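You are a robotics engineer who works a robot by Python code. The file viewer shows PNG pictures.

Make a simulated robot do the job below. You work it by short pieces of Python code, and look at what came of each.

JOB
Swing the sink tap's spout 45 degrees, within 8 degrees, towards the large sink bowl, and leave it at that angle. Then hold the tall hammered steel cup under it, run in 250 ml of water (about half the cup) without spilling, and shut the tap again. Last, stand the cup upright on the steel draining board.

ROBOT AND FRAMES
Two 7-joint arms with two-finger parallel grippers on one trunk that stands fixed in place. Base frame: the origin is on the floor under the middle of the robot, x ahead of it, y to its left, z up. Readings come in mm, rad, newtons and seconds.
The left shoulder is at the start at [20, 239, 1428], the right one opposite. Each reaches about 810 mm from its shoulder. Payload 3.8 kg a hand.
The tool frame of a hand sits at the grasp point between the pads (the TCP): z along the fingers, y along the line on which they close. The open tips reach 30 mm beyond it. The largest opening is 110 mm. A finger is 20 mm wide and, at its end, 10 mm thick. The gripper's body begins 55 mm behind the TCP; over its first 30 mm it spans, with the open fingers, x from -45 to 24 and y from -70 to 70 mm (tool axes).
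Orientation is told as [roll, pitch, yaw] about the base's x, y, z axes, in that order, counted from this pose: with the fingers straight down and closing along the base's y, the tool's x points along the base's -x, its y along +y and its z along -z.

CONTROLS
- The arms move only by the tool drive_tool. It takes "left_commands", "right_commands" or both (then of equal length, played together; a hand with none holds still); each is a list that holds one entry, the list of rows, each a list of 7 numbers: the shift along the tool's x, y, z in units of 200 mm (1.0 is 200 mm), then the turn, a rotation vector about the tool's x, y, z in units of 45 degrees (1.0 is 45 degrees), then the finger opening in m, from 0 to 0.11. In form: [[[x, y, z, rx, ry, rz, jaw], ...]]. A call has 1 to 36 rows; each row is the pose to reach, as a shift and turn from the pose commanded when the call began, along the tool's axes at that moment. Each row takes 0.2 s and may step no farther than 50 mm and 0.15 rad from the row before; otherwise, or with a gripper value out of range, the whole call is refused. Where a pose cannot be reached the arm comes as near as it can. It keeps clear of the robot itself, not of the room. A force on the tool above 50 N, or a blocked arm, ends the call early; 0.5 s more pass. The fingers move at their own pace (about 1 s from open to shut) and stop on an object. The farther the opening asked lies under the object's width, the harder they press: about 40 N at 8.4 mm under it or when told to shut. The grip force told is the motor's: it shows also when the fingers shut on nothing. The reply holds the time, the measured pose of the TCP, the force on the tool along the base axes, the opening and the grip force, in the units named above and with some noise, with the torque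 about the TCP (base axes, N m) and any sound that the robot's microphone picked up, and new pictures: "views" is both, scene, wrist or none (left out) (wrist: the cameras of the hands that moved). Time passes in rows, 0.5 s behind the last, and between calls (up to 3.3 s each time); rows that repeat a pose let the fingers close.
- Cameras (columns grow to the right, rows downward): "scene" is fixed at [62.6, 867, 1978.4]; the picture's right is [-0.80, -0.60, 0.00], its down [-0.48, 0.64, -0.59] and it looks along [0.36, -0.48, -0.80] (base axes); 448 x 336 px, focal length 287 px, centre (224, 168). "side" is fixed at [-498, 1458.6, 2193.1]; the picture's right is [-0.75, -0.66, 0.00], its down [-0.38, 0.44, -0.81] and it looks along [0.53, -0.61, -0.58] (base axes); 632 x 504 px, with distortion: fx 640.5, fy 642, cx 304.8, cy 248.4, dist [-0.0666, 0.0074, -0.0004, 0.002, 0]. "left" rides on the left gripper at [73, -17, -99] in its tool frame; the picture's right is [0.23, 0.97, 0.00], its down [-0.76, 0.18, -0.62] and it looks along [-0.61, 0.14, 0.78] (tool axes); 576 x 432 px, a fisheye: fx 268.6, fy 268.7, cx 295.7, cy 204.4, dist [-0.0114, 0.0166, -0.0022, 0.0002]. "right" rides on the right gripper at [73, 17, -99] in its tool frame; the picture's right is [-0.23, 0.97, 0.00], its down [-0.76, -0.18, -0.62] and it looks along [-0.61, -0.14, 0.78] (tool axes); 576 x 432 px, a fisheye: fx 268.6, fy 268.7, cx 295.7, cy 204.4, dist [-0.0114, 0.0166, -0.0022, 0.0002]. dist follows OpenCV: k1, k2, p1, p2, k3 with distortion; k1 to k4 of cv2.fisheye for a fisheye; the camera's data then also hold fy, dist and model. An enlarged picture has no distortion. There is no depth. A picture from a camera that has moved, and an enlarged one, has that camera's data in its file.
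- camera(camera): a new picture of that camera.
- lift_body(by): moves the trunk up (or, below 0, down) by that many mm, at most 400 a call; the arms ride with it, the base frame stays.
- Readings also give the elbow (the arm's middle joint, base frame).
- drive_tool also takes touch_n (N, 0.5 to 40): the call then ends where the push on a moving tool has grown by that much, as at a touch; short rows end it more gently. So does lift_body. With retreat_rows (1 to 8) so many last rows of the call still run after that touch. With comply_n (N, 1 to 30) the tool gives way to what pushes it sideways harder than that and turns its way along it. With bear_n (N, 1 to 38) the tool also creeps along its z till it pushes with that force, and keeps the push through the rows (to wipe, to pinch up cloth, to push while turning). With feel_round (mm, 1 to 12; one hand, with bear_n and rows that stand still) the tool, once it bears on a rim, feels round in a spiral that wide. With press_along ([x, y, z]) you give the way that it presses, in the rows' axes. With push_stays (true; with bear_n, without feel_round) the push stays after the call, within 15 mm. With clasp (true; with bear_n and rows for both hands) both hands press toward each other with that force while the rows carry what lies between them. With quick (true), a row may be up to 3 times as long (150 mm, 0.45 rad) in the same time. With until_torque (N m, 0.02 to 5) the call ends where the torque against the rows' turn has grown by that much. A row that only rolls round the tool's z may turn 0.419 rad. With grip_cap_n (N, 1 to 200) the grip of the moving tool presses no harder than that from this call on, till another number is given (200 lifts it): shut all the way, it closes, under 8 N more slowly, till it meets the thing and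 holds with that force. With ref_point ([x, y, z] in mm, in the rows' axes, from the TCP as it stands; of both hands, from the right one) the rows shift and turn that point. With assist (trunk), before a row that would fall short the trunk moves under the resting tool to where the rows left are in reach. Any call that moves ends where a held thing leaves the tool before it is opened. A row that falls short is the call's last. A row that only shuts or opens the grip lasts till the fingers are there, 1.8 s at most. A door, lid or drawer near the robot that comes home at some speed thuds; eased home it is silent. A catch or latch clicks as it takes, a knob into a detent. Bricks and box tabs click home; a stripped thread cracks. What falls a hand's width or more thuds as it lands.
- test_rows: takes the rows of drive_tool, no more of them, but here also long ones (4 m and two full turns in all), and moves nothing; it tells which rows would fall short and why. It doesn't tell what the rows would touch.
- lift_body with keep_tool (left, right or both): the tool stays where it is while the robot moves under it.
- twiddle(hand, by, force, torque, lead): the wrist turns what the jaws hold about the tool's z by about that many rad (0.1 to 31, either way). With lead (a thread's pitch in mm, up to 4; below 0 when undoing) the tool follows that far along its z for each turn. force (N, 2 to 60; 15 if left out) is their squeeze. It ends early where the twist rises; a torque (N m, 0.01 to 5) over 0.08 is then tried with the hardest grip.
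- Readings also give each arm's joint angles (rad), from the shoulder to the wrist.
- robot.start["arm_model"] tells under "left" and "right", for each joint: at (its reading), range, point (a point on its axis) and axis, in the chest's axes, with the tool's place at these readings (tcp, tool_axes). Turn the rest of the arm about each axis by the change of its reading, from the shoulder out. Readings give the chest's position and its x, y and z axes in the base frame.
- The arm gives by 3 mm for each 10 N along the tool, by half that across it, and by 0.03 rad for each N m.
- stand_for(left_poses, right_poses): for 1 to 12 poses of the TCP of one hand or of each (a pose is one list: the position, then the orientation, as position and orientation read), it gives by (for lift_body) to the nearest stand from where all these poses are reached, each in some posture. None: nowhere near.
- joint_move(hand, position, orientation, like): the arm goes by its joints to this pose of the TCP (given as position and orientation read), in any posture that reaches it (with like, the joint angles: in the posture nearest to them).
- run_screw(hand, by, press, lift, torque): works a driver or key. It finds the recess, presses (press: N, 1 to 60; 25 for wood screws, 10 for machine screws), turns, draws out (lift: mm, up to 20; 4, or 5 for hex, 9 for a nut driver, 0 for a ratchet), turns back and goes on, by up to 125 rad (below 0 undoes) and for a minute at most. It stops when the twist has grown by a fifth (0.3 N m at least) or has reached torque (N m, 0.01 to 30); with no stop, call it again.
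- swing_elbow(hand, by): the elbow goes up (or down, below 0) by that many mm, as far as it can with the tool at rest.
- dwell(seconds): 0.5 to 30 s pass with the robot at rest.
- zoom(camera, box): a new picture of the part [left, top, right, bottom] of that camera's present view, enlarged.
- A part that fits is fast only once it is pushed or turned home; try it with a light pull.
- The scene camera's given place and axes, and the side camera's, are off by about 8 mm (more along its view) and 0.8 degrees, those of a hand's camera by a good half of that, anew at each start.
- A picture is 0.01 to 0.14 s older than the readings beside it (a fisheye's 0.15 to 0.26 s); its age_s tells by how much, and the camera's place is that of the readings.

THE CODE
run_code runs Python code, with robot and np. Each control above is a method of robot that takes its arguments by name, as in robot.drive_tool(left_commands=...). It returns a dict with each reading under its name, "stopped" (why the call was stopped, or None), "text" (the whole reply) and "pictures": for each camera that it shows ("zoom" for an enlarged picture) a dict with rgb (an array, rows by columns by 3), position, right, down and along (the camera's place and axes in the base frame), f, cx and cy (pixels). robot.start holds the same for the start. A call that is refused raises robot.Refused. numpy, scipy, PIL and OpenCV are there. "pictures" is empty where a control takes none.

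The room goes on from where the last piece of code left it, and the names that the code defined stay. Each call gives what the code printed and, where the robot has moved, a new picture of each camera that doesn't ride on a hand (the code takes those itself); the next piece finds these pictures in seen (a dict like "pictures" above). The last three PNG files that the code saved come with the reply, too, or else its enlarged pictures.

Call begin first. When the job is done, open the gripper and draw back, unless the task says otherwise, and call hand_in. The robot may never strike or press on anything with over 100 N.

Request:
begin()

```text
The code runs in /workdir/runs/start0.
time_s: 0.0
left_position: [254.1, 374.2, 1451.6]
left_orientation: [0.0, 0.0, 0.001]
left_contact_force: [-0.3, 0.6, -0.3]
left_moment: [0.02, 0.0, 0.02]
left_finger_gap: 109.9
left_grip_force: 0.1
left_joint angles: [0.332, 2.119, 0.126, 2.164, 2.274, -1.648, 0.562]
left_elbow: [-9.6, 510.4, 1599.6]
right_position: [354.9, 20.9, 1513.4]
right_orientation: [-0.001, 0.0, 0.0]
right_contact_force: [0.1, -0.6, 0.6]
right_moment: [-0.01, 0.01, -0.02]
right_finger_gap: 109.8
right_grip_force: 0.1
right_joint angles: [2.246, 0.145, -1.557, 1.435, 2.227, -1.756, 1.356]
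right_elbow: [270.0, -256.9, 1633.3]
trunk travel left (down, up): [-525.0, 45.0]
chest position: [-0.6, -0.3, 1427.7]
chest axes: [[1.0, 0.0, 0.0], [0.0, 1.0, 0.0], [0.0, 0.0, 1.0]]
at 0 s; pictures: scene, side
```

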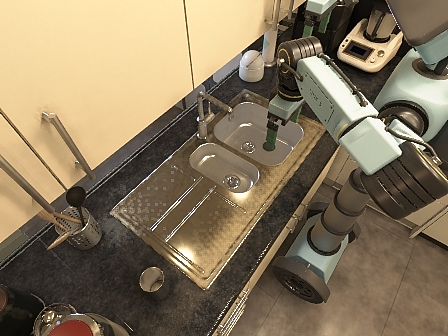

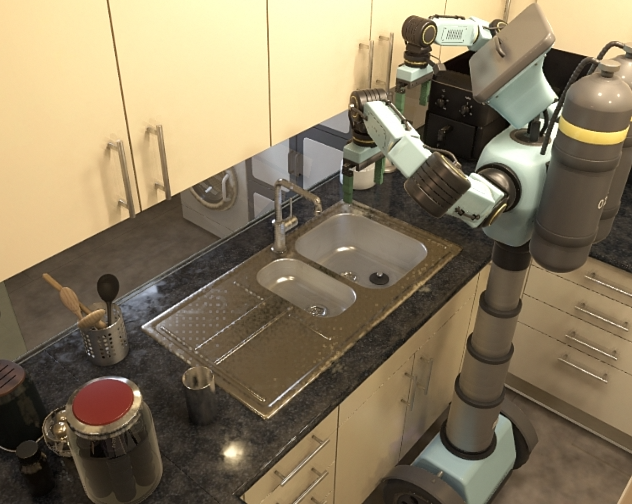

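```python
import numpy as np, cv2
from PIL import Image
print(robot.start.keys())
print(robot.start['arm_model'])
def save(p,name):
    Image.fromarray(p['rgb']).save(name)
z=robot.zoom(camera='side',box=[240,150,380,270]); save(z['pictures']['zoom'],'a.png')
print({k:v for k,v in z['pictures']['zoom'].items() if k!='rgb'}, z['pictures']['zoom']['rgb'].shape)
l=robot.camera(camera='left'); save(l['pictures']['left'],'b.png')
r=robot.camera(camera='right'); save(r['pictures']['right'],'c.png')
print({k:v for k,v in l['pictures']['left'].items() if k!='rgb'})
print(l['text'])
```

```text
dict_keys(['stopped', 'text', 'time_s', 'left_position', 'left_orientation', 'left_contact_force', 'left_moment', 'left_finger_gap', 'left_grip_force', 'left_joint angles', 'left_elbow', 'right_position', 'right_orientation', 'right_contact_force', 'right_moment', 'right_finger_gap', 'right_grip_force', 'right_joint angles', 'right_elbow', 'trunk travel left (down, up)', 'chest position', 'chest axes', 'pictures', 'arm_model'])
{'left': {'at': [0.33109, 2.11813, 0.12601, 2.16368, 2.27416, -1.64689, 0.56252], 'range': [[-1.15192, 2.96706], [-0.40143, 2.56563], [-2.56563, 2.56563], [0.03491, 2.51327], [-2.86234, 2.86234], [-2.00713, 2.00713], [-3.00197, 3.00197]], 'point': [[20.0, 169.8, 0.0], [20.0, 238.8, 0.0], [3.6, 321.4, 47.6], [-7.8, 512.2, 171.2], [83.3, 481.4, 197.6], [254.0, 373.9, 213.1], [254.1, 373.9, 158.1]], 'axis': [[0.0, -1.0, 0.0], [0.9457, 0.0, 0.3252], [0.1692, -0.8539, -0.4922], [0.3942, 0.5163, -0.7603], [-0.8437, 0.5313, -0.0767], [-0.5329, -0.8462, -0.0003], [-0.0006, 0.0001, 1.0]], 'slides': [False, False, False, False, False, False, False], 'tcp': [254.1, 373.9, 23.1], 'tool_axes': [[-1.0, -0.0006, -0.0006], [-0.0006, 1.0, -0.0001], [0.0006, -0.0001, -1.0]]}, 'right':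 {'at': [2.24694, 0.14556, -1.55771, 1.43466, 2.22704, -1.75598, 1.35699], 'range': [[-1.15192, 2.96706], [-0.40143, 2.56563], [-2.56563, 2.56563], [0.03491, 2.51327], [-2.86234, 2.86234], [-2.00713, 2.00713], [-3.00197, 3.00197]], 'point': [[20.0, -169.8, 0.0], [20.0, -238.8, 0.0], [94.6, -252.8, 59.9], [271.9, -256.3, 202.6], [314.0, -173.1, 237.9], [356.2, 21.3, 275.2], [356.2, 21.3, 220.2]], 'axis': [[0.0, -1.0, 0.0], [0.6258, 0.0, -0.78], [0.7717, -0.1451, 0.6192], [-0.6273, -0.013, 0.7787], [0.2087, 0.9605, 0.1841], [0.9772, -0.2124, 0.0], [0.0001, 0.0001, -1.0]], 'slides': [False, False, False, False, False, False, False], 'tcp': [356.2, 21.3, 85.2], 'tool_axes': [[-1.0, 0.0002, -0.0001], [0.0002, 1.0, 0.0001], [0.0001, 0.0001, -1.0]]}}
{'position': array([-498. , 1458.6, 2193.1]), 'right': array([-0.7537, -0.6573,  0.    ]), 'down': array([-0.3826,  0.4387, -0.8131]), 'along': array([ 0.5345, -0.6128, -0.5821]), 'f': 2692.7, 'cx': 294.1, 'cy': 413.7, 'age_s': 0.025} (504, 632, 3)
{'position': array([ 181.2,  356.8, 1549.5]), 'right': array([-0.2265,  0.974 ,  0.0018]), 'down': array([0.7613, 0.176 , 0.6241]), 'along': array([ 0.6075,  0.1428, -0.7814]), 'f': 268.6, 'cx': 295.7, 'cy': 204.4, 'fy': 268.7, 'dist': array([-0.0114,  0.0166, -0.0022,  0.0002]), 'model': 'fisheye', 'age_s': 0.213}
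taken
at 0 s; pictures: a.png, b.png, c.png
```

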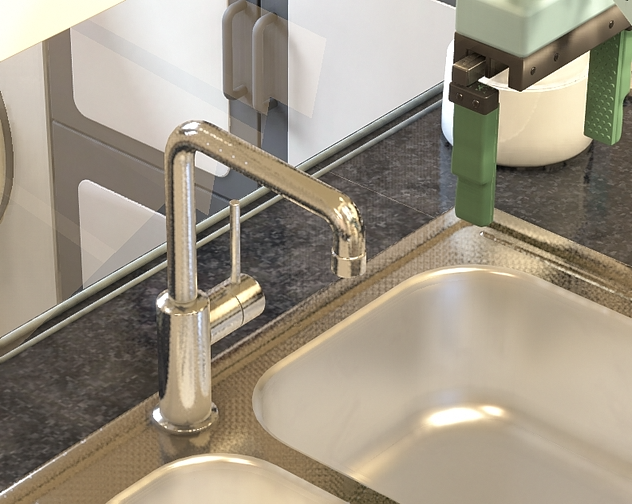

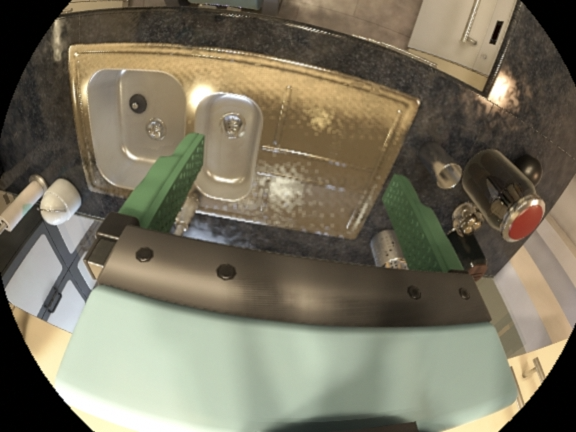

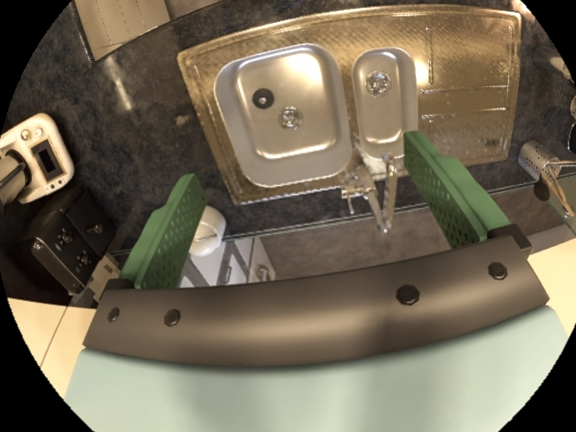

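```python
from scipy.spatial.transform import Rotation as Rot
def ray(p,u,v):
    fx=p['f']; fy=p.get('fy',fx)
    K=np.array([[fx,0,p['cx']],[0,fy,p['cy']],[0,0,1.]])
    pt=np.array([[[u,v]]],float)
    if p.get('model')=='fisheye':
        xd=(u-p['cx'])/fx; yd=(v-p['cy'])/fy; thd=np.hypot(xd,yd); th=thd;k=p['dist']
        for i in range(20): th=thd/(1+k[0]*th**2+k[1]*th**4+k[2]*th**6+k[3]*th**8)
        s=np.sin(th)/max(thd,1e-9); d=np.array([xd*s,yd*s,np.cos(th)])
    elif 'dist' in p and p['dist'] is not None:
        x,y=cv2.undistortPoints(pt,K,np.array(p['dist'],float))[0,0]; d=np.array([x,y,1])
    else: d=np.array([(u-p['cx'])/fx,(v-p['cy'])/fy,1])
    w=d[0]*np.array(p['right'])+d[1]*np.array(p['down'])+d[2]*np.array(p['along'])
    return np.array(p['position'],float),w/np.linalg.norm(w)
def proj(p,X):
    X=np.array(X,float)-np.array(p['position']); c=np.array([X@p['right'],X@p['down'],X@p['along']])
    fx=p['f']; fy=p.get('fy',fx)
    if p.get('model')=='fisheye':
        r=np.hypot(c[0],c[1]); th=np.arctan2(r,c[2]);k=p['dist']; thd=th*(1+k[0]*th**2+k[1]*th**4+k[2]*th**6+k[3]*th**8)
        return np.array([p['cx']+fx*thd*c[0]/r,p['cy']+fy*thd*c[1]/r])
    x,y=c[0]/c[2],c[1]/c[2]
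    if 'dist' in p and p['dist'] is not None:
        k1,k2,p1,p2,k3=p['dist']; r2=x*x+y*y; g=1+k1*r2+k2*r2**2+k3*r2**3
        x,y=x*g+2*p1*x*y+p2*(r2+2*x*x), y*g+p1*(r2+2*y*y)+2*p2*x*y
    return np.array([p['cx']+fx*x,p['cy']+fy*y])
def tri(*obs):
    A=np.zeros((3,3));b=np.zeros(3);R=[ray(*o) for o in obs]
    for o,d in R:
        M=np.eye(3)-np.outer(d,d);A+=M;b+=M@o
    X=np.linalg.solve(A,b)
    return X.round(1),[round(float(np.linalg.norm(np.cross(X-o,d))),1) for o,d in R]
def onz(p,u,v,z):
    o,d=ray(p,u,v); return (o+d*(z-o[2])/d[2]).round(1)
def zoom(cam,box,name=None):
    p=robot.zoom(camera=cam,box=box)['pictures']['zoom']
    if name: save(p,name)
    return p
side_tap=z['pictures']['zoom']
scene_tap=zoom('scene',[180,80,260,160],'a.png')
right_tap=zoom('right',[320,130,440,250],'b.png')
left_tap=zoom('left',[130,130,270,270],'c.png')
for p in (scene_tap,right_tap,left_tap): print(p['rgb'].shape,{k:v for k,v in p.items() if k!='rgb'})
L0=l['pictures']['left'];R0=r['pictures']['right'];S0=robot.start['pictures']['scene'];D0=robot.start['pictures']['side']
```

```text
(336, 448, 3) {'position': array([  62.6,  867. , 1978.4]), 'right': array([-0.8005, -0.5993,  0.    ]), 'down': array([-0.482 ,  0.6439, -0.5942]), 'along': array([ 0.3561, -0.4757, -0.8043]), 'f': 1203.7, 'cx': 240.8, 'cy': 369.6, 'age_s': 0.027}
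(576, 576, 3) {'position': array([ 283.4,   38.2, 1612. ]), 'right': array([ 2.279e-01,  9.737e-01, -2.000e-04]), 'down': array([ 0.7621, -0.1783,  0.6224]), 'along': array([ 0.606 , -0.142 , -0.7826]), 'f': 1098.1, 'cx': -99.9, 'cy': 357.3, 'age_s': 0.229}
(576, 576, 3) {'position': array([ 181.2,  356.8, 1549.5]), 'right': array([-0.2265,  0.974 ,  0.0018]), 'down': array([0.7613, 0.176 , 0.6241]), 'along': array([ 0.6075,  0.1428, -0.7814]), 'f': 903.4, 'cx': 662.7, 'cy': 306.4, 'age_s': 0.213}
at 0 s; pictures: a.png, b.png, c.png
```

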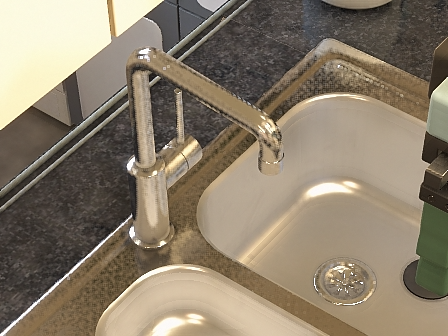

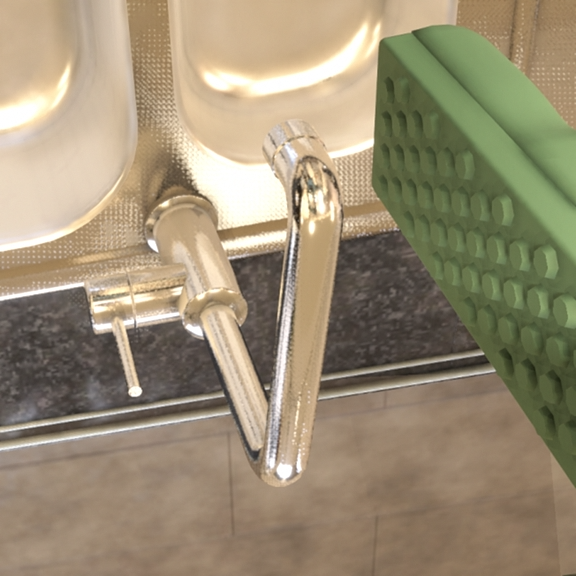

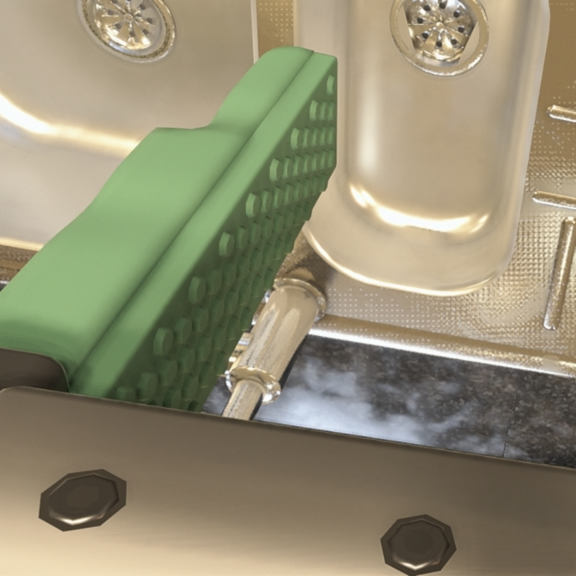

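```python
print('base',tri((side_tap,185,415),(scene_tap,151,231),(right_tap,182,220),(left_tap,297,298)))
print('bodytop',tri((side_tap,182,299),(scene_tap,146,164),(right_tap,216,311),(left_tap,253,383)))
print('levertip',tri((side_tap,235,202),(scene_tap,178,91),(right_tap,135,391)))
print('leverbase',tri((side_tap,236,282),(scene_tap,181,143),(right_tap,116,320)))
print('nozzle',tri((side_tap,349,268),(scene_tap,271,165),(right_tap,289,140)))
print('bend back',tri((side_tap,186,135),(scene_tap,141,59),(right_tap,281,468)))
print('bend front',tri((side_tap,345,213),(scene_tap,269,132),(right_tap,317,195)))
side_cup=zoom('side',[150,340,260,440],'a.png')
scene_cup=zoom('scene',[120,250,190,315],'b.png')
left_cup=zoom('left',[400,120,490,210],'c.png')
```

```text
base (array([753.1, 145.2, 901.5]), [12.1, 15.3, 0.6, 3.6])
bodytop (array([ 752.7,  145.1, 1015.1]), [11.8, 14.8, 2.0, 3.8])
levertip (array([ 754.6,   79.5, 1077.6]), [12.2, 13.3, 2.8])
leverbase (array([ 755.2,   79.1, 1000.1]), [11.9, 13.4, 3.3])
nozzle (array([ 565.7,  162.5, 1134.3]), [12.5, 13.3, 1.2])
bend back (array([ 744.8,  145.5, 1171.2]), [11.7, 12.4, 3.6])
bend front (array([ 569.4,  163.1, 1178.8]), [12.0, 12.6, 1.3])
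at 0 s; pictures: a.png, b.png, c.png
```

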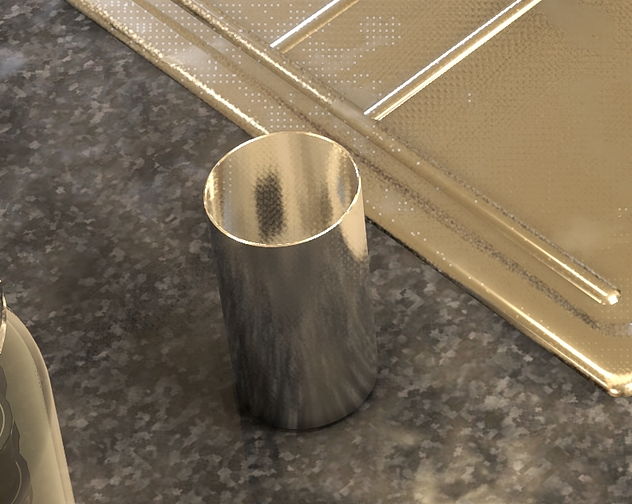

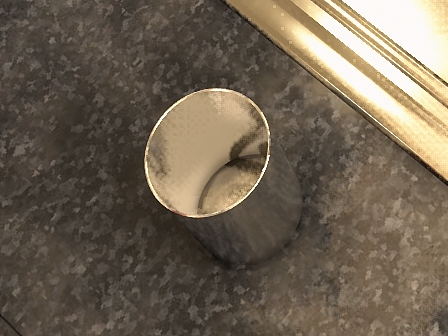

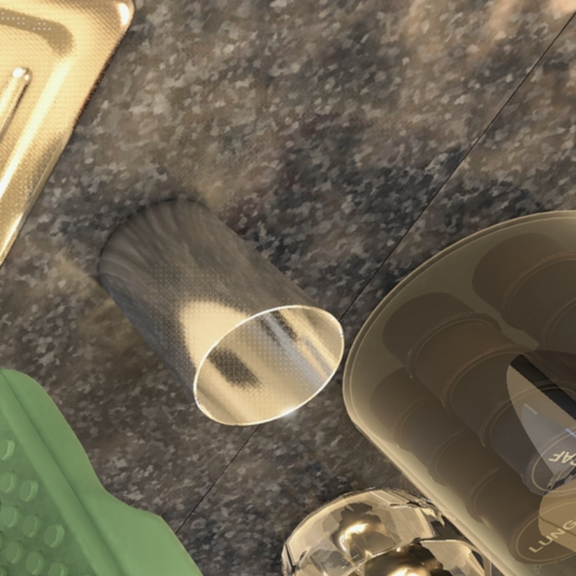

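```python
print('cup rim',tri((side_cup,283,189),(scene_cup,208,153),(left_cup,269,366)))
print('cup rim',tri((side_cup,283,189),(left_cup,269,366)))
print('cup rim',tri((scene_cup,208,153),(left_cup,269,366)))
print('tap hands',tri((right_tap,182,220),(left_tap,297,298)),tri((right_tap,216,311),(left_tap,253,383)))
for nm,o in dict(c1=[(D0,143,327),(S0,110,212),(L0,360,239)],c2=[(D0,267,418),(S0,205,289),(L0,421,100),(R0,521,12)],c3=[(D0,461,247),(L0,69,45),(R0,179,53)],c4=[(D0,341,199),(S0,245,89),(R0,236,205)],
   drain1=[(D0,347,276),(S0,248,146),(L0,156,128),(R0,290,118)],drain2=[(D0,317,311),(S0,232,181),(L0,233,124),(R0,378,84)]).items():
    print(nm,tri(*o))
for uv in [(204,207),(361,172),(298,131),(266,247)]:
    print(onz(side_cup,*uv,1030))
for uv in [(195,390),(343,340),(290,305),(245,426)]:
    print(onz(left_cup,*uv,1030))
def big(p,name,s=2):
    Image.fromarray(p['rgb']).resize((p['rgb'].shape[1]*s,p['rgb'].shape[0]*s),Image.LANCZOS).save(name)
big(D0,'a.png');big(S0,'b.png',3);big(R0,'c.png')
```

```text
cup rim (array([ 403.9,  808.9, 1034.5]), [8.6, 10.4, 2.7])
cup rim (array([ 407.3,  815.7, 1032. ]), [1.5, 1.5])
cup rim (array([ 396.8,  800.2, 1048. ]), [1.9, 1.9])
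tap hands (array([757.3, 146.5, 894.6]), [0.6, 0.6]) (array([ 758.7,  146.1, 1008.1]), [1.7, 1.7])
c1 (array([771.2, 717.1, 919.2]), [9.4, 13.8, 5.4])
c2 (array([272.2, 712.3, 909.5]), [9.5, 11.6, 2.5, 6.2])
c3 (array([ 270.5, -264.3,  910.9]), [12.2, 2.0, 10.3])
c4 (array([ 809. , -299.9,  880.3]), [28.5, 25.2, 4.4])
drain1 (array([591.9, -50.3, 745.1]), [15.8, 14.5, 6.9, 5.3])
drain2 (array([499.1, 239.7, 823.7]), [11.5, 15.2, 5.5, 2.9])
[ 430.8  847.6 1030. ]
[ 390.2  781.8 1030. ]
[ 434.6  783.8 1030. ]
[ 388.5  844.7 1030. ]
[ 429.5  786.2 1030. ]
[ 383.3  845.  1030. ]
[ 371.1  803.9 1030. ]
[ 444.7  828.  1030. ]
at 0 s; pictures: a.png, b.png, c.png
```

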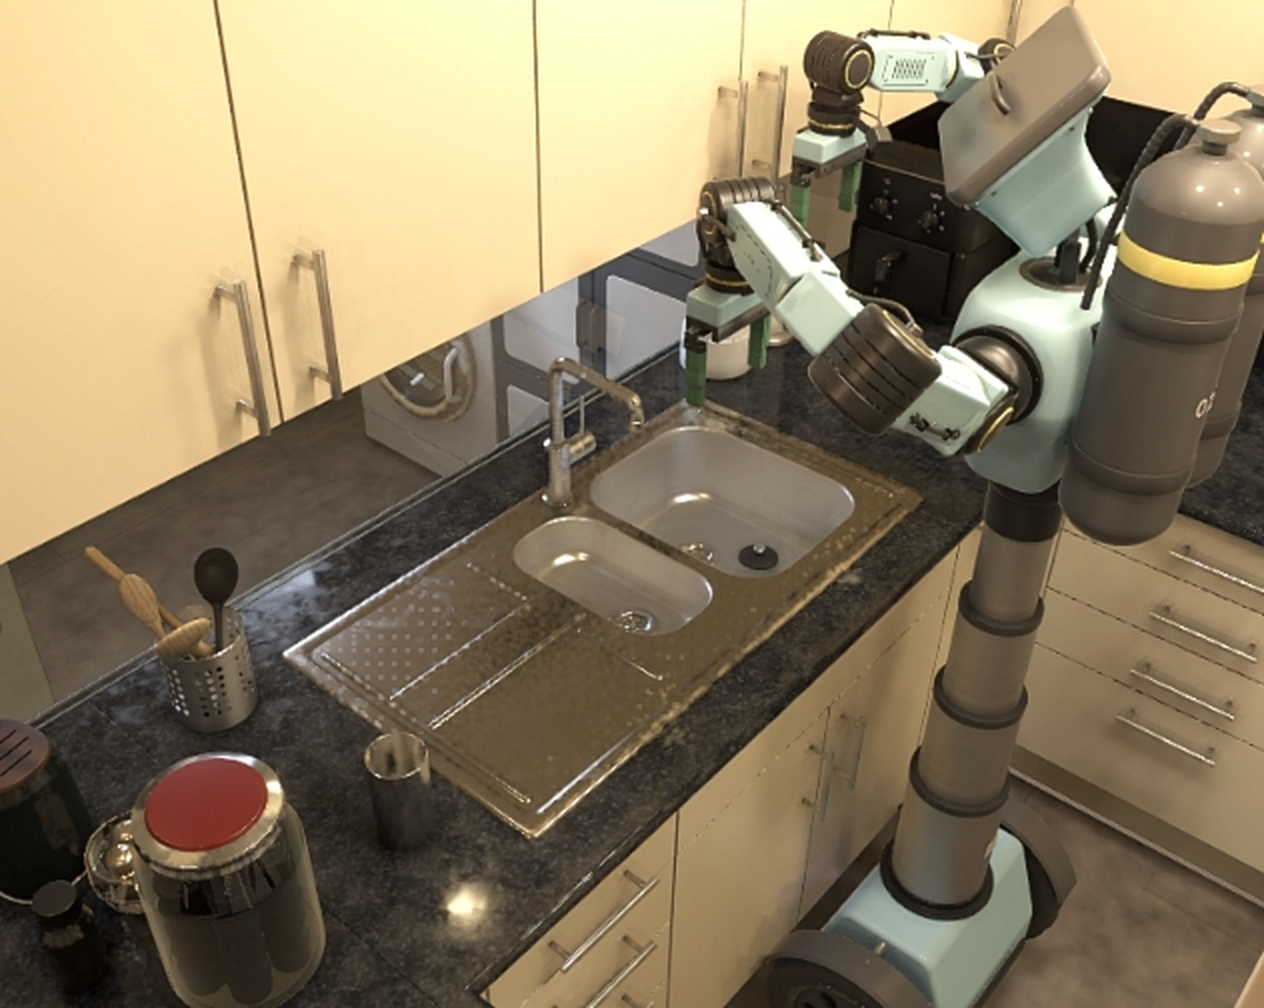

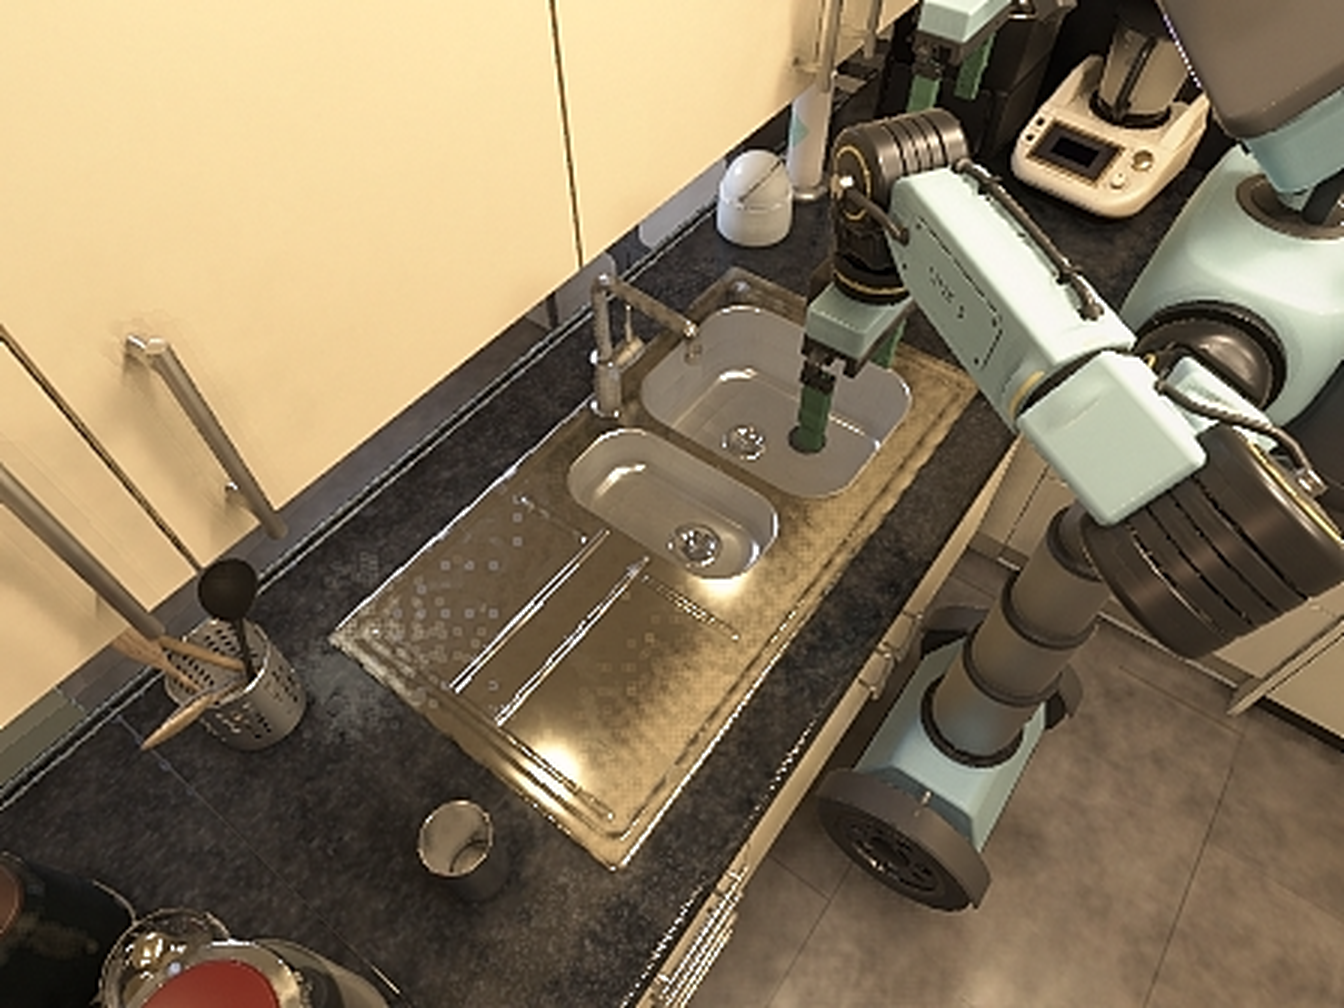

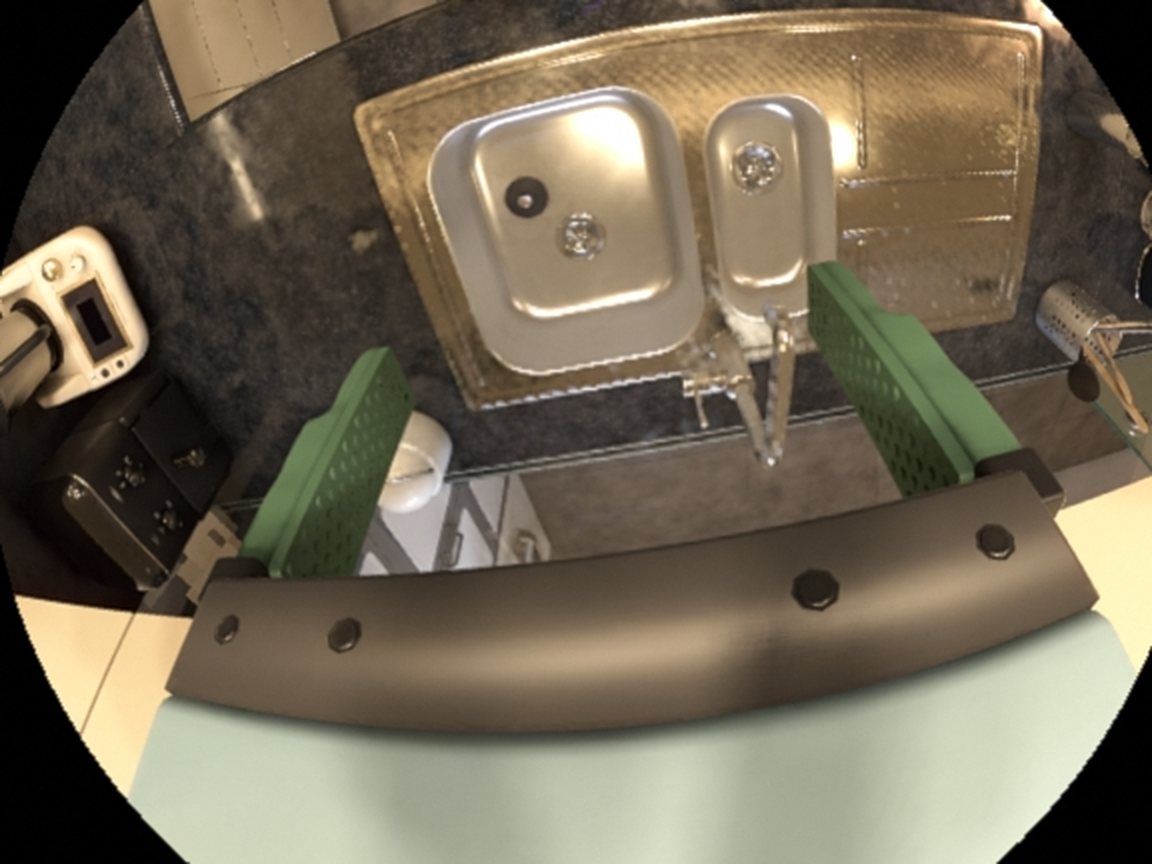

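```python
print('cab edge',tri((D0,270.5,146),(S0,194.3,88.7)))
for z_ in (1300,1350,1400,1450): print(z_,onz(D0,270.5,146,z_),onz(D0,0,280,z_),onz(D0,141,210,z_),onz(S0,194.3,88.7,z_),onz(S0,0,240,z_),onz(R0,10,299,z_),onz(R0,570,240,z_),onz(L0,20,310,z_))
print('handle',tri((D0,168,198),(S0,94,178)), tri((D0,159,126),(S0,52,116)))
print('wall',[onz(R0,u/2,v/2,900) for u,v in [(450,478),(700,437),(980,387)]])
print('big bowl',[onz(R0,u/2,v/2,905) for u,v in [(428,180),(540,100),(620,88),(690,200),(700,300),(600,363),(520,372),(460,290)]])
print('small bowl',[onz(R0,u/2,v/2,905) for u,v in [(705,160),(770,96),(835,170),(760,318)]])
print('counter front',[onz(S0,u/3,v/3,900) for u,v in [(640,990),(850,660),(1010,450)]])
print('jar', tri((D0,104,401),(L0,527,219)))
```

```text
cab edge (array([ 544.2,  383.5, 1447.6]), [9.9, 9.9])
1300 [ 758.5  179.5 1300. ] [ 764.7 1068.4 1300. ] [ 760.6  671.3 1300. ] [ 669.5  239.6 1300. ] [ 674.9  976.9 1300. ] [  810.6 -1679.4  1300. ] [ 830.   715.2 1300. ] [1263.  -688.9 1300. ]
1350 [ 688.1  251.1 1350. ] [ 694.  1090.3 1350. ] [ 690.2  715.4 1350. ] [ 624.7  285.9 1350. ] [ 629.8  968.8 1350. ] [  726.1 -1404.2  1350. ] [ 742.4  606.7 1350. ] [1046.2 -479.3 1350. ]
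1400 [ 617.8  322.7 1400. ] [ 623.3 1112.1 1400. ] [ 619.7  759.5 1400. ] [ 580.   332.1 1400. ] [ 584.6  960.7 1400. ] [  641.7 -1128.9  1400. ] [ 654.8  498.2 1400. ] [ 829.4 -269.8 1400. ]
1450 [ 547.4  394.3 1450. ] [ 552.6 1134.  1450. ] [ 549.2  803.5 1450. ] [ 535.3  378.3 1450. ] [ 539.5  952.6 1450. ] [ 557.2 -853.7 1450. ] [ 567.2  389.7 1450. ] [ 612.6  -60.2 1450. ]
handle (array([ 495.6,  759.6, 1478.2]), [6.4, 6.4]) (array([ 506.6,  755.4, 1644.3]), [0.5, 0.5])
wall [array([ 939.8, -399. ,  900. ]), array([942.1,  84.1, 900. ]), array([957.2, 676.5, 900. ])]
big bowl [array([ 395.7, -215.2,  905. ]), array([333.8, -40. , 905. ]), array([341.9,  61. , 905. ]), array([510.5, 121.7, 905. ]), array([666.7, 113.9, 905. ]), array([744. , -55.8, 905. ]), array([ 731.2, -184.6,  905. ]), array([ 568.4, -228. ,  905. ])]
small bowl [array([457.9, 150.7, 905. ]), array([382.4, 251. , 905. ]), array([496.1, 335.1, 905. ]), array([715.9, 203.9, 905. ])]
counter front [array([169.9, 782.4, 900. ]), array([184.3, 296. , 900. ]), array([ 163.4, -190. ,  900. ])]
jar (array([ 403.8, 1060.8, 1154.4]), [6.7, 6.7])
at 0 s; pictures: none, as the robot has not moved
```

```python
RB=np.diag([-1.,1,-1])
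def o2R(o): return Rot.from_euler('xyz',o).as_matrix()@RB
def R2o(R): return Rot.from_matrix(R@RB).as_euler('xyz')
def hR(yaw,pitch,camtop=False,roll=0):
    # fingers point along yaw, pitched down by pitch (deg)
    y,p=np.radians([yaw,pitch]); zt=np.array([np.cos(p)*np.cos(y),np.cos(p)*np.sin(y),-np.sin(p)])
    yt=np.array([-np.sin(y),np.cos(y),0])*(-1 if camtop else 1); xt=np.cross(yt,zt)
    return np.column_stack([xt,yt,zt])@Rot.from_euler('z',roll,degrees=True).as_matrix()
AM=robot.start['arm_model']
def fk(h,q,chest):
    m=AM[h]; T=np.eye(3); t=np.zeros(3); pts=[]
    for i in range(7):
        p=np.array(m['point'][i]); a=np.array(m['axis'][i]); a=a/np.linalg.norm(a)
        pts.append(T@p+t+chest)
        Ri=Rot.from_rotvec(a*(q[i]-m['at'][i])).as_matrix()
        t=t+T@(p-Ri@p); T=T@Ri
    return T@np.array(m['tcp'])+t+chest, T@np.array(m['tool_axes']).T, np.array(pts)
ST=dict(robot.start)
def upd(r):
    for k,v in r.items():
        if k not in('pictures',): ST[k]=v
    return r
def pose(h): return np.array(ST[h+'_position'],float),o2R(ST[h+'_orientation'])
print(fk('left',ST['left_joint angles'],np.array(ST['chest position']))[:2])
for s in (0.5,0.5,0.5,2,2,2,5,5,5):
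    r=upd(robot.dwell(seconds=s)); print(s,r['time_s'],r['right_contact_force'],r['right_moment'],r['left_contact_force'])
print(r['text'])
bd=zoom('left',[240,50,430,240],'a.png')
```

```text
(array([ 253.21972078,  373.74144494, 1451.06116964]), array([[-1.00000023e+00, -1.38317354e-04,  4.81817346e-04],
       [-1.37498756e-04,  9.99998937e-01,  1.57362278e-03],
       [-4.82094394e-04,  1.57391631e-03, -9.99998831e-01]]))
0.5 0.5 [0.0, 0.8, -0.3] [0.01, 0.01, 0.01] [-1.0, -0.4, -0.1]
0.5 1.0 [-0.5, -0.7, 0.6] [-0.01, 0.02, 0.04] [1.1, -0.3, 0.0]
0.5 1.5 [0.8, 0.3, 0.3] [0.0, 0.01, -0.03] [0.4, -0.4, 0.0]
2 3.5 [0.6, -0.6, 0.4] [-0.04, -0.02, 0.0] [0.1, 0.5, 0.2]
2 5.5 [-0.4, 0.6, 1.0] [0.02, 0.0, 0.02] [-0.5, 0.1, 0.0]
2 7.5 [-0.1, 0.0, 0.3] [-0.04, 0.03, 0.02] [0.1, 0.7, -0.1]
5 12.5 [0.8, -0.1, -0.2] [0.0, 0.02, -0.02] [0.0, -0.1, -0.7]
5 17.5 [0.7, 0.2, -0.3] [0.0, 0.0, 0.03] [-0.3, -0.2, 0.1]
5 22.5 [-0.1, -0.1, -0.7] [0.0, -0.01, 0.0] [0.8, 0.4, 0.0]
time_s: 22.5
left_position: [254.1, 374.2, 1451.6]
left_orientation: [0.0, 0.0, 0.001]
left_contact_force: [0.8, 0.4, 0.0]
left_mean force: [-0.03, 0.16, -0.06]
left_moment: [-0.03, 0.04, 0.02]
left_finger_gap: 109.9
left_grip_force: 0.0
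left_joint angles: [0.332, 2.119, 0.126, 2.164, 2.274, -1.648, 0.562]
left_elbow: [-9.6, 510.4, 1599.6]
right_position: [354.9, 20.9, 1513.4]
right_orientation: [-0.001, 0.0, 0.0]
right_contact_force: [-0.1, -0.1, -0.7]
right_mean force: [0.08, -0.07, -0.04]
right_moment: [0.0, -0.01, 0.0]
right_finger_gap: 109.8
right_grip_force: 0.1
right_joint angles: [2.246, 0.145, -1.559, 1.435, 2.227, -1.756, 1.356]
right_elbow: [270.0, -256.9, 1633.3]
trunk travel left (down, up): [-525.0, 45.0]
chest position: [-0.6, -0.3, 1427.7]
chest axes: [[1.0, 0.0, 0.0], [0.0, 1.0, 0.0], [0.0, 0.0, 1.0]]
at 23 s; pictures: scene, side, a.png
```

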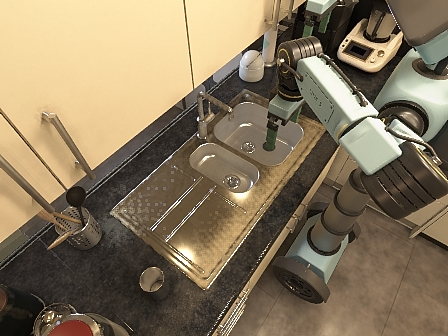

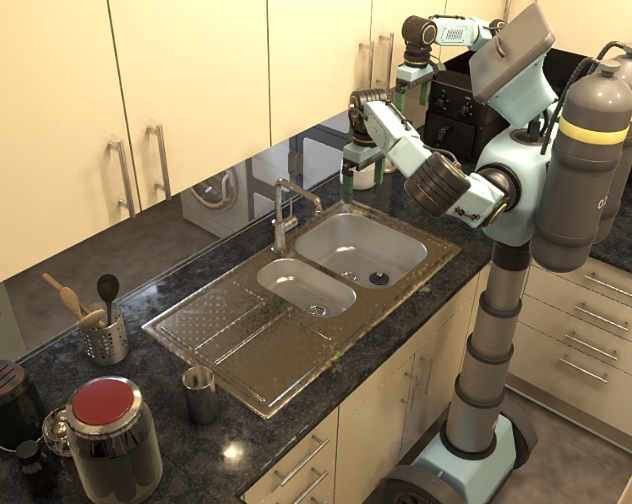

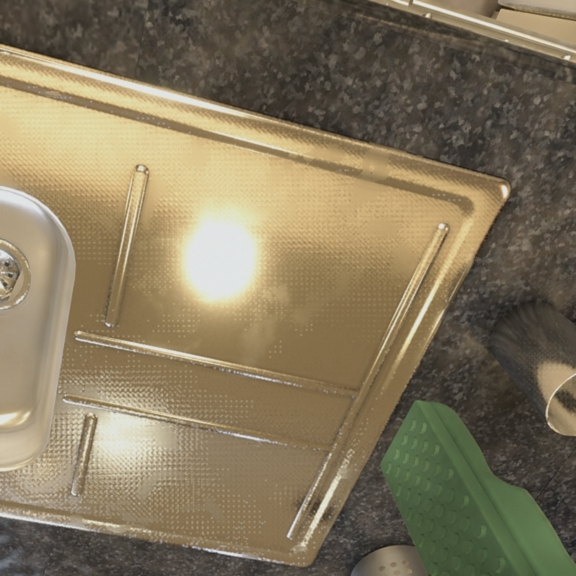

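```python
print([onz(bd,u,v,905) for u,v in [(142,168),(110,322),(78,335),(355,393),(443,227),(65,400),(330,450),(290,537),(508,185),(305,565)]])
def rows_for(h,wps,jaw,step=30,ast=0.1,start=None):
    p0,R0_=start if start else pose(h); rows=[]; pc,Rc=p0,R0_
    for w in wps:
        p,R=np.array(w[0],float),w[1]
        rv=Rot.from_matrix(Rc.T@R).as_rotvec()
        n=max(1,int(np.ceil(max(np.linalg.norm(p-pc)/step,np.linalg.norm(rv)/ast))))
        for i in range(1,n+1):
            s=i/n; pi=pc+(p-pc)*s; Ri=Rc@Rot.from_rotvec(rv*s).as_matrix()
            rows.append(list(R0_.T@(pi-p0)/200)+list(Rot.from_matrix(R0_.T@Ri).as_rotvec()/(np.pi/4))+[jaw])
        pc,Rc=p,R
    return [[float(x) for x in r] for r in rows]
JAW={'left':0.11,'right':0.11}
def rep(h,r):
    p,R=pose(h); z=R[:,2]
    print(h,'t',r['time_s'],'p',p,'yaw %.1f pitch %.1f ytilt %.1f'%(np.degrees(np.arctan2(z[1],z[0])),np.degrees(-np.arcsin(z[2])),np.degrees(np.arcsin(R[2,1]))),'F',r[h+'_contact_force'],'M',r[h+'_moment'],'gap',r[h+'_finger_gap'],'grip',r[h+'_grip_force'],'q',r[h+'_joint angles'],'elb',r[h+'_elbow'],'chest',r['chest position'][2],'STOP:',r['stopped'])
    ex=[l for l in r['text'].split('\n') if not l.startswith(('left_','right_','time_s','chest','trunk travel'))]
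    if ex: print('   ',ex)
def go(h,wps,jaw=None,step=30,ast=0.1,hold=0,**kw):
    if jaw is None: jaw=JAW[h]
    JAW[h]=jaw
    rows=rows_for(h,wps,jaw,step,ast); rows+= [rows[-1]]*hold
    assert len(rows)<=36,len(rows)
    r=upd(robot.drive_tool(**{h+'_commands':[rows]},**kw)); rep(h,r); return r
def test(h,wps,step=45,ast=0.14):
    rows=rows_for(h,wps,JAW[h],step,ast)
    r=robot.test_rows(**{h+'_commands':[rows]}); print(len(rows),r['text']); return r
def P(p,R): return [float(x) for x in list(p)+list(R2o(R))]
for nm,kw in dict(
 lever_L=dict(left_poses=[P([745,85,1062],hR(-25,10))]),
 lever_R=dict(right_poses=[P([743,65,1062],hR(45,0))]),
 cup_R=dict(right_poses=[P([611,24,980],hR(35,15,True))]),
 both=dict(left_poses=[P([745,85,1062],hR(-25,10))],right_poses=[P([611,24,980],hR(35,15,True))]),
 pick=dict(left_poses=[P([407,815,1010],hR(56,45))]),
 board_R=dict(right_poses=[P([400,450,980],hR(80,10,True))]),
 ).items():
    print(nm,robot.stand_for(**kw)['text'])
```

```text
[array([335.4, 378.5, 905. ]), array([489.4, 377.6, 905. ]), array([511.6, 347.4, 905. ]), array([511.9, 662.1, 905. ]), array([321.7, 669.2, 905. ]), array([594.6, 345.3, 905. ]), array([592.7, 665.1, 905. ]), array([739.5, 668.1, 905. ]), array([273.6, 709. , 905. ]), array([785.3, 706.9, 905. ])]
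code7:32: UserWarning: Gimbal lock detected. Setting third angle to zero since it is not possible to uniquely determine all angles.
  lever_R=dict(right_poses=[P([743,65,1062],hR(45,0))]),
lever_L by: -300.0
lever_R by: None
cup_R by: -300.0
both by: -300.0
pick by: -300.0
board_R by: None
at 23 s; pictures: scene, side
```

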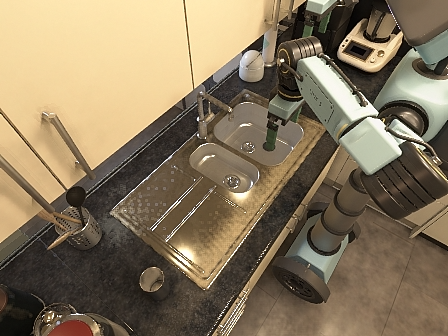

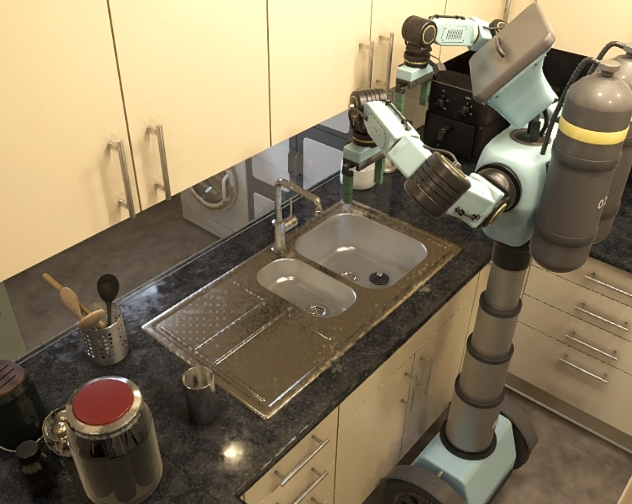

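```python
r=upd(robot.lift_body(by=-180)); rep('left',r); rep('right',r)
def cam(h,name=None,s=2):
    p=robot.camera(camera=h)['pictures'][h]
    if name: big(p,name,s)
    return p
def zat(h,X,half,name=None,p=None):
    p=p or cam(h); u,v=proj(p,X); H,W=p['rgb'].shape[:2]
    b=[int(max(0,u-half)),int(max(0,v-half)),int(min(W,u+half)),int(min(H,v+half))]
    return zoom(h,b,name)
R1=cam('right','a.png')
L1=cam('left','b.png')
```

```text
left t 25.4 p [ 254.9  373.8 1273.2] yaw 0.1 pitch 89.9 ytilt 0.0 F [0.6, -1.1, 0.0] M [0.0, 0.0, 0.0] gap 109.9 grip 0.1 q [0.332, 2.117, 0.126, 2.164, 2.272, -1.646, 0.564] elb [-8.3, 511.4, 1420.2] chest 1249.2 STOP: None
right t 25.4 p [ 355.6   22.  1334.5] yaw -90.0 pitch 89.9 ytilt -0.1 F [0.9, 0.1, 0.3] M [0.03, -0.01, -0.03] gap 109.8 grip 0.1 q [2.246, 0.145, -1.557, 1.436, 2.225, -1.756, 1.358] elb [270.9, -256.3, 1450.7] chest 1249.2 STOP: None
at 25 s; pictures: scene, side, a.png, b.png
```

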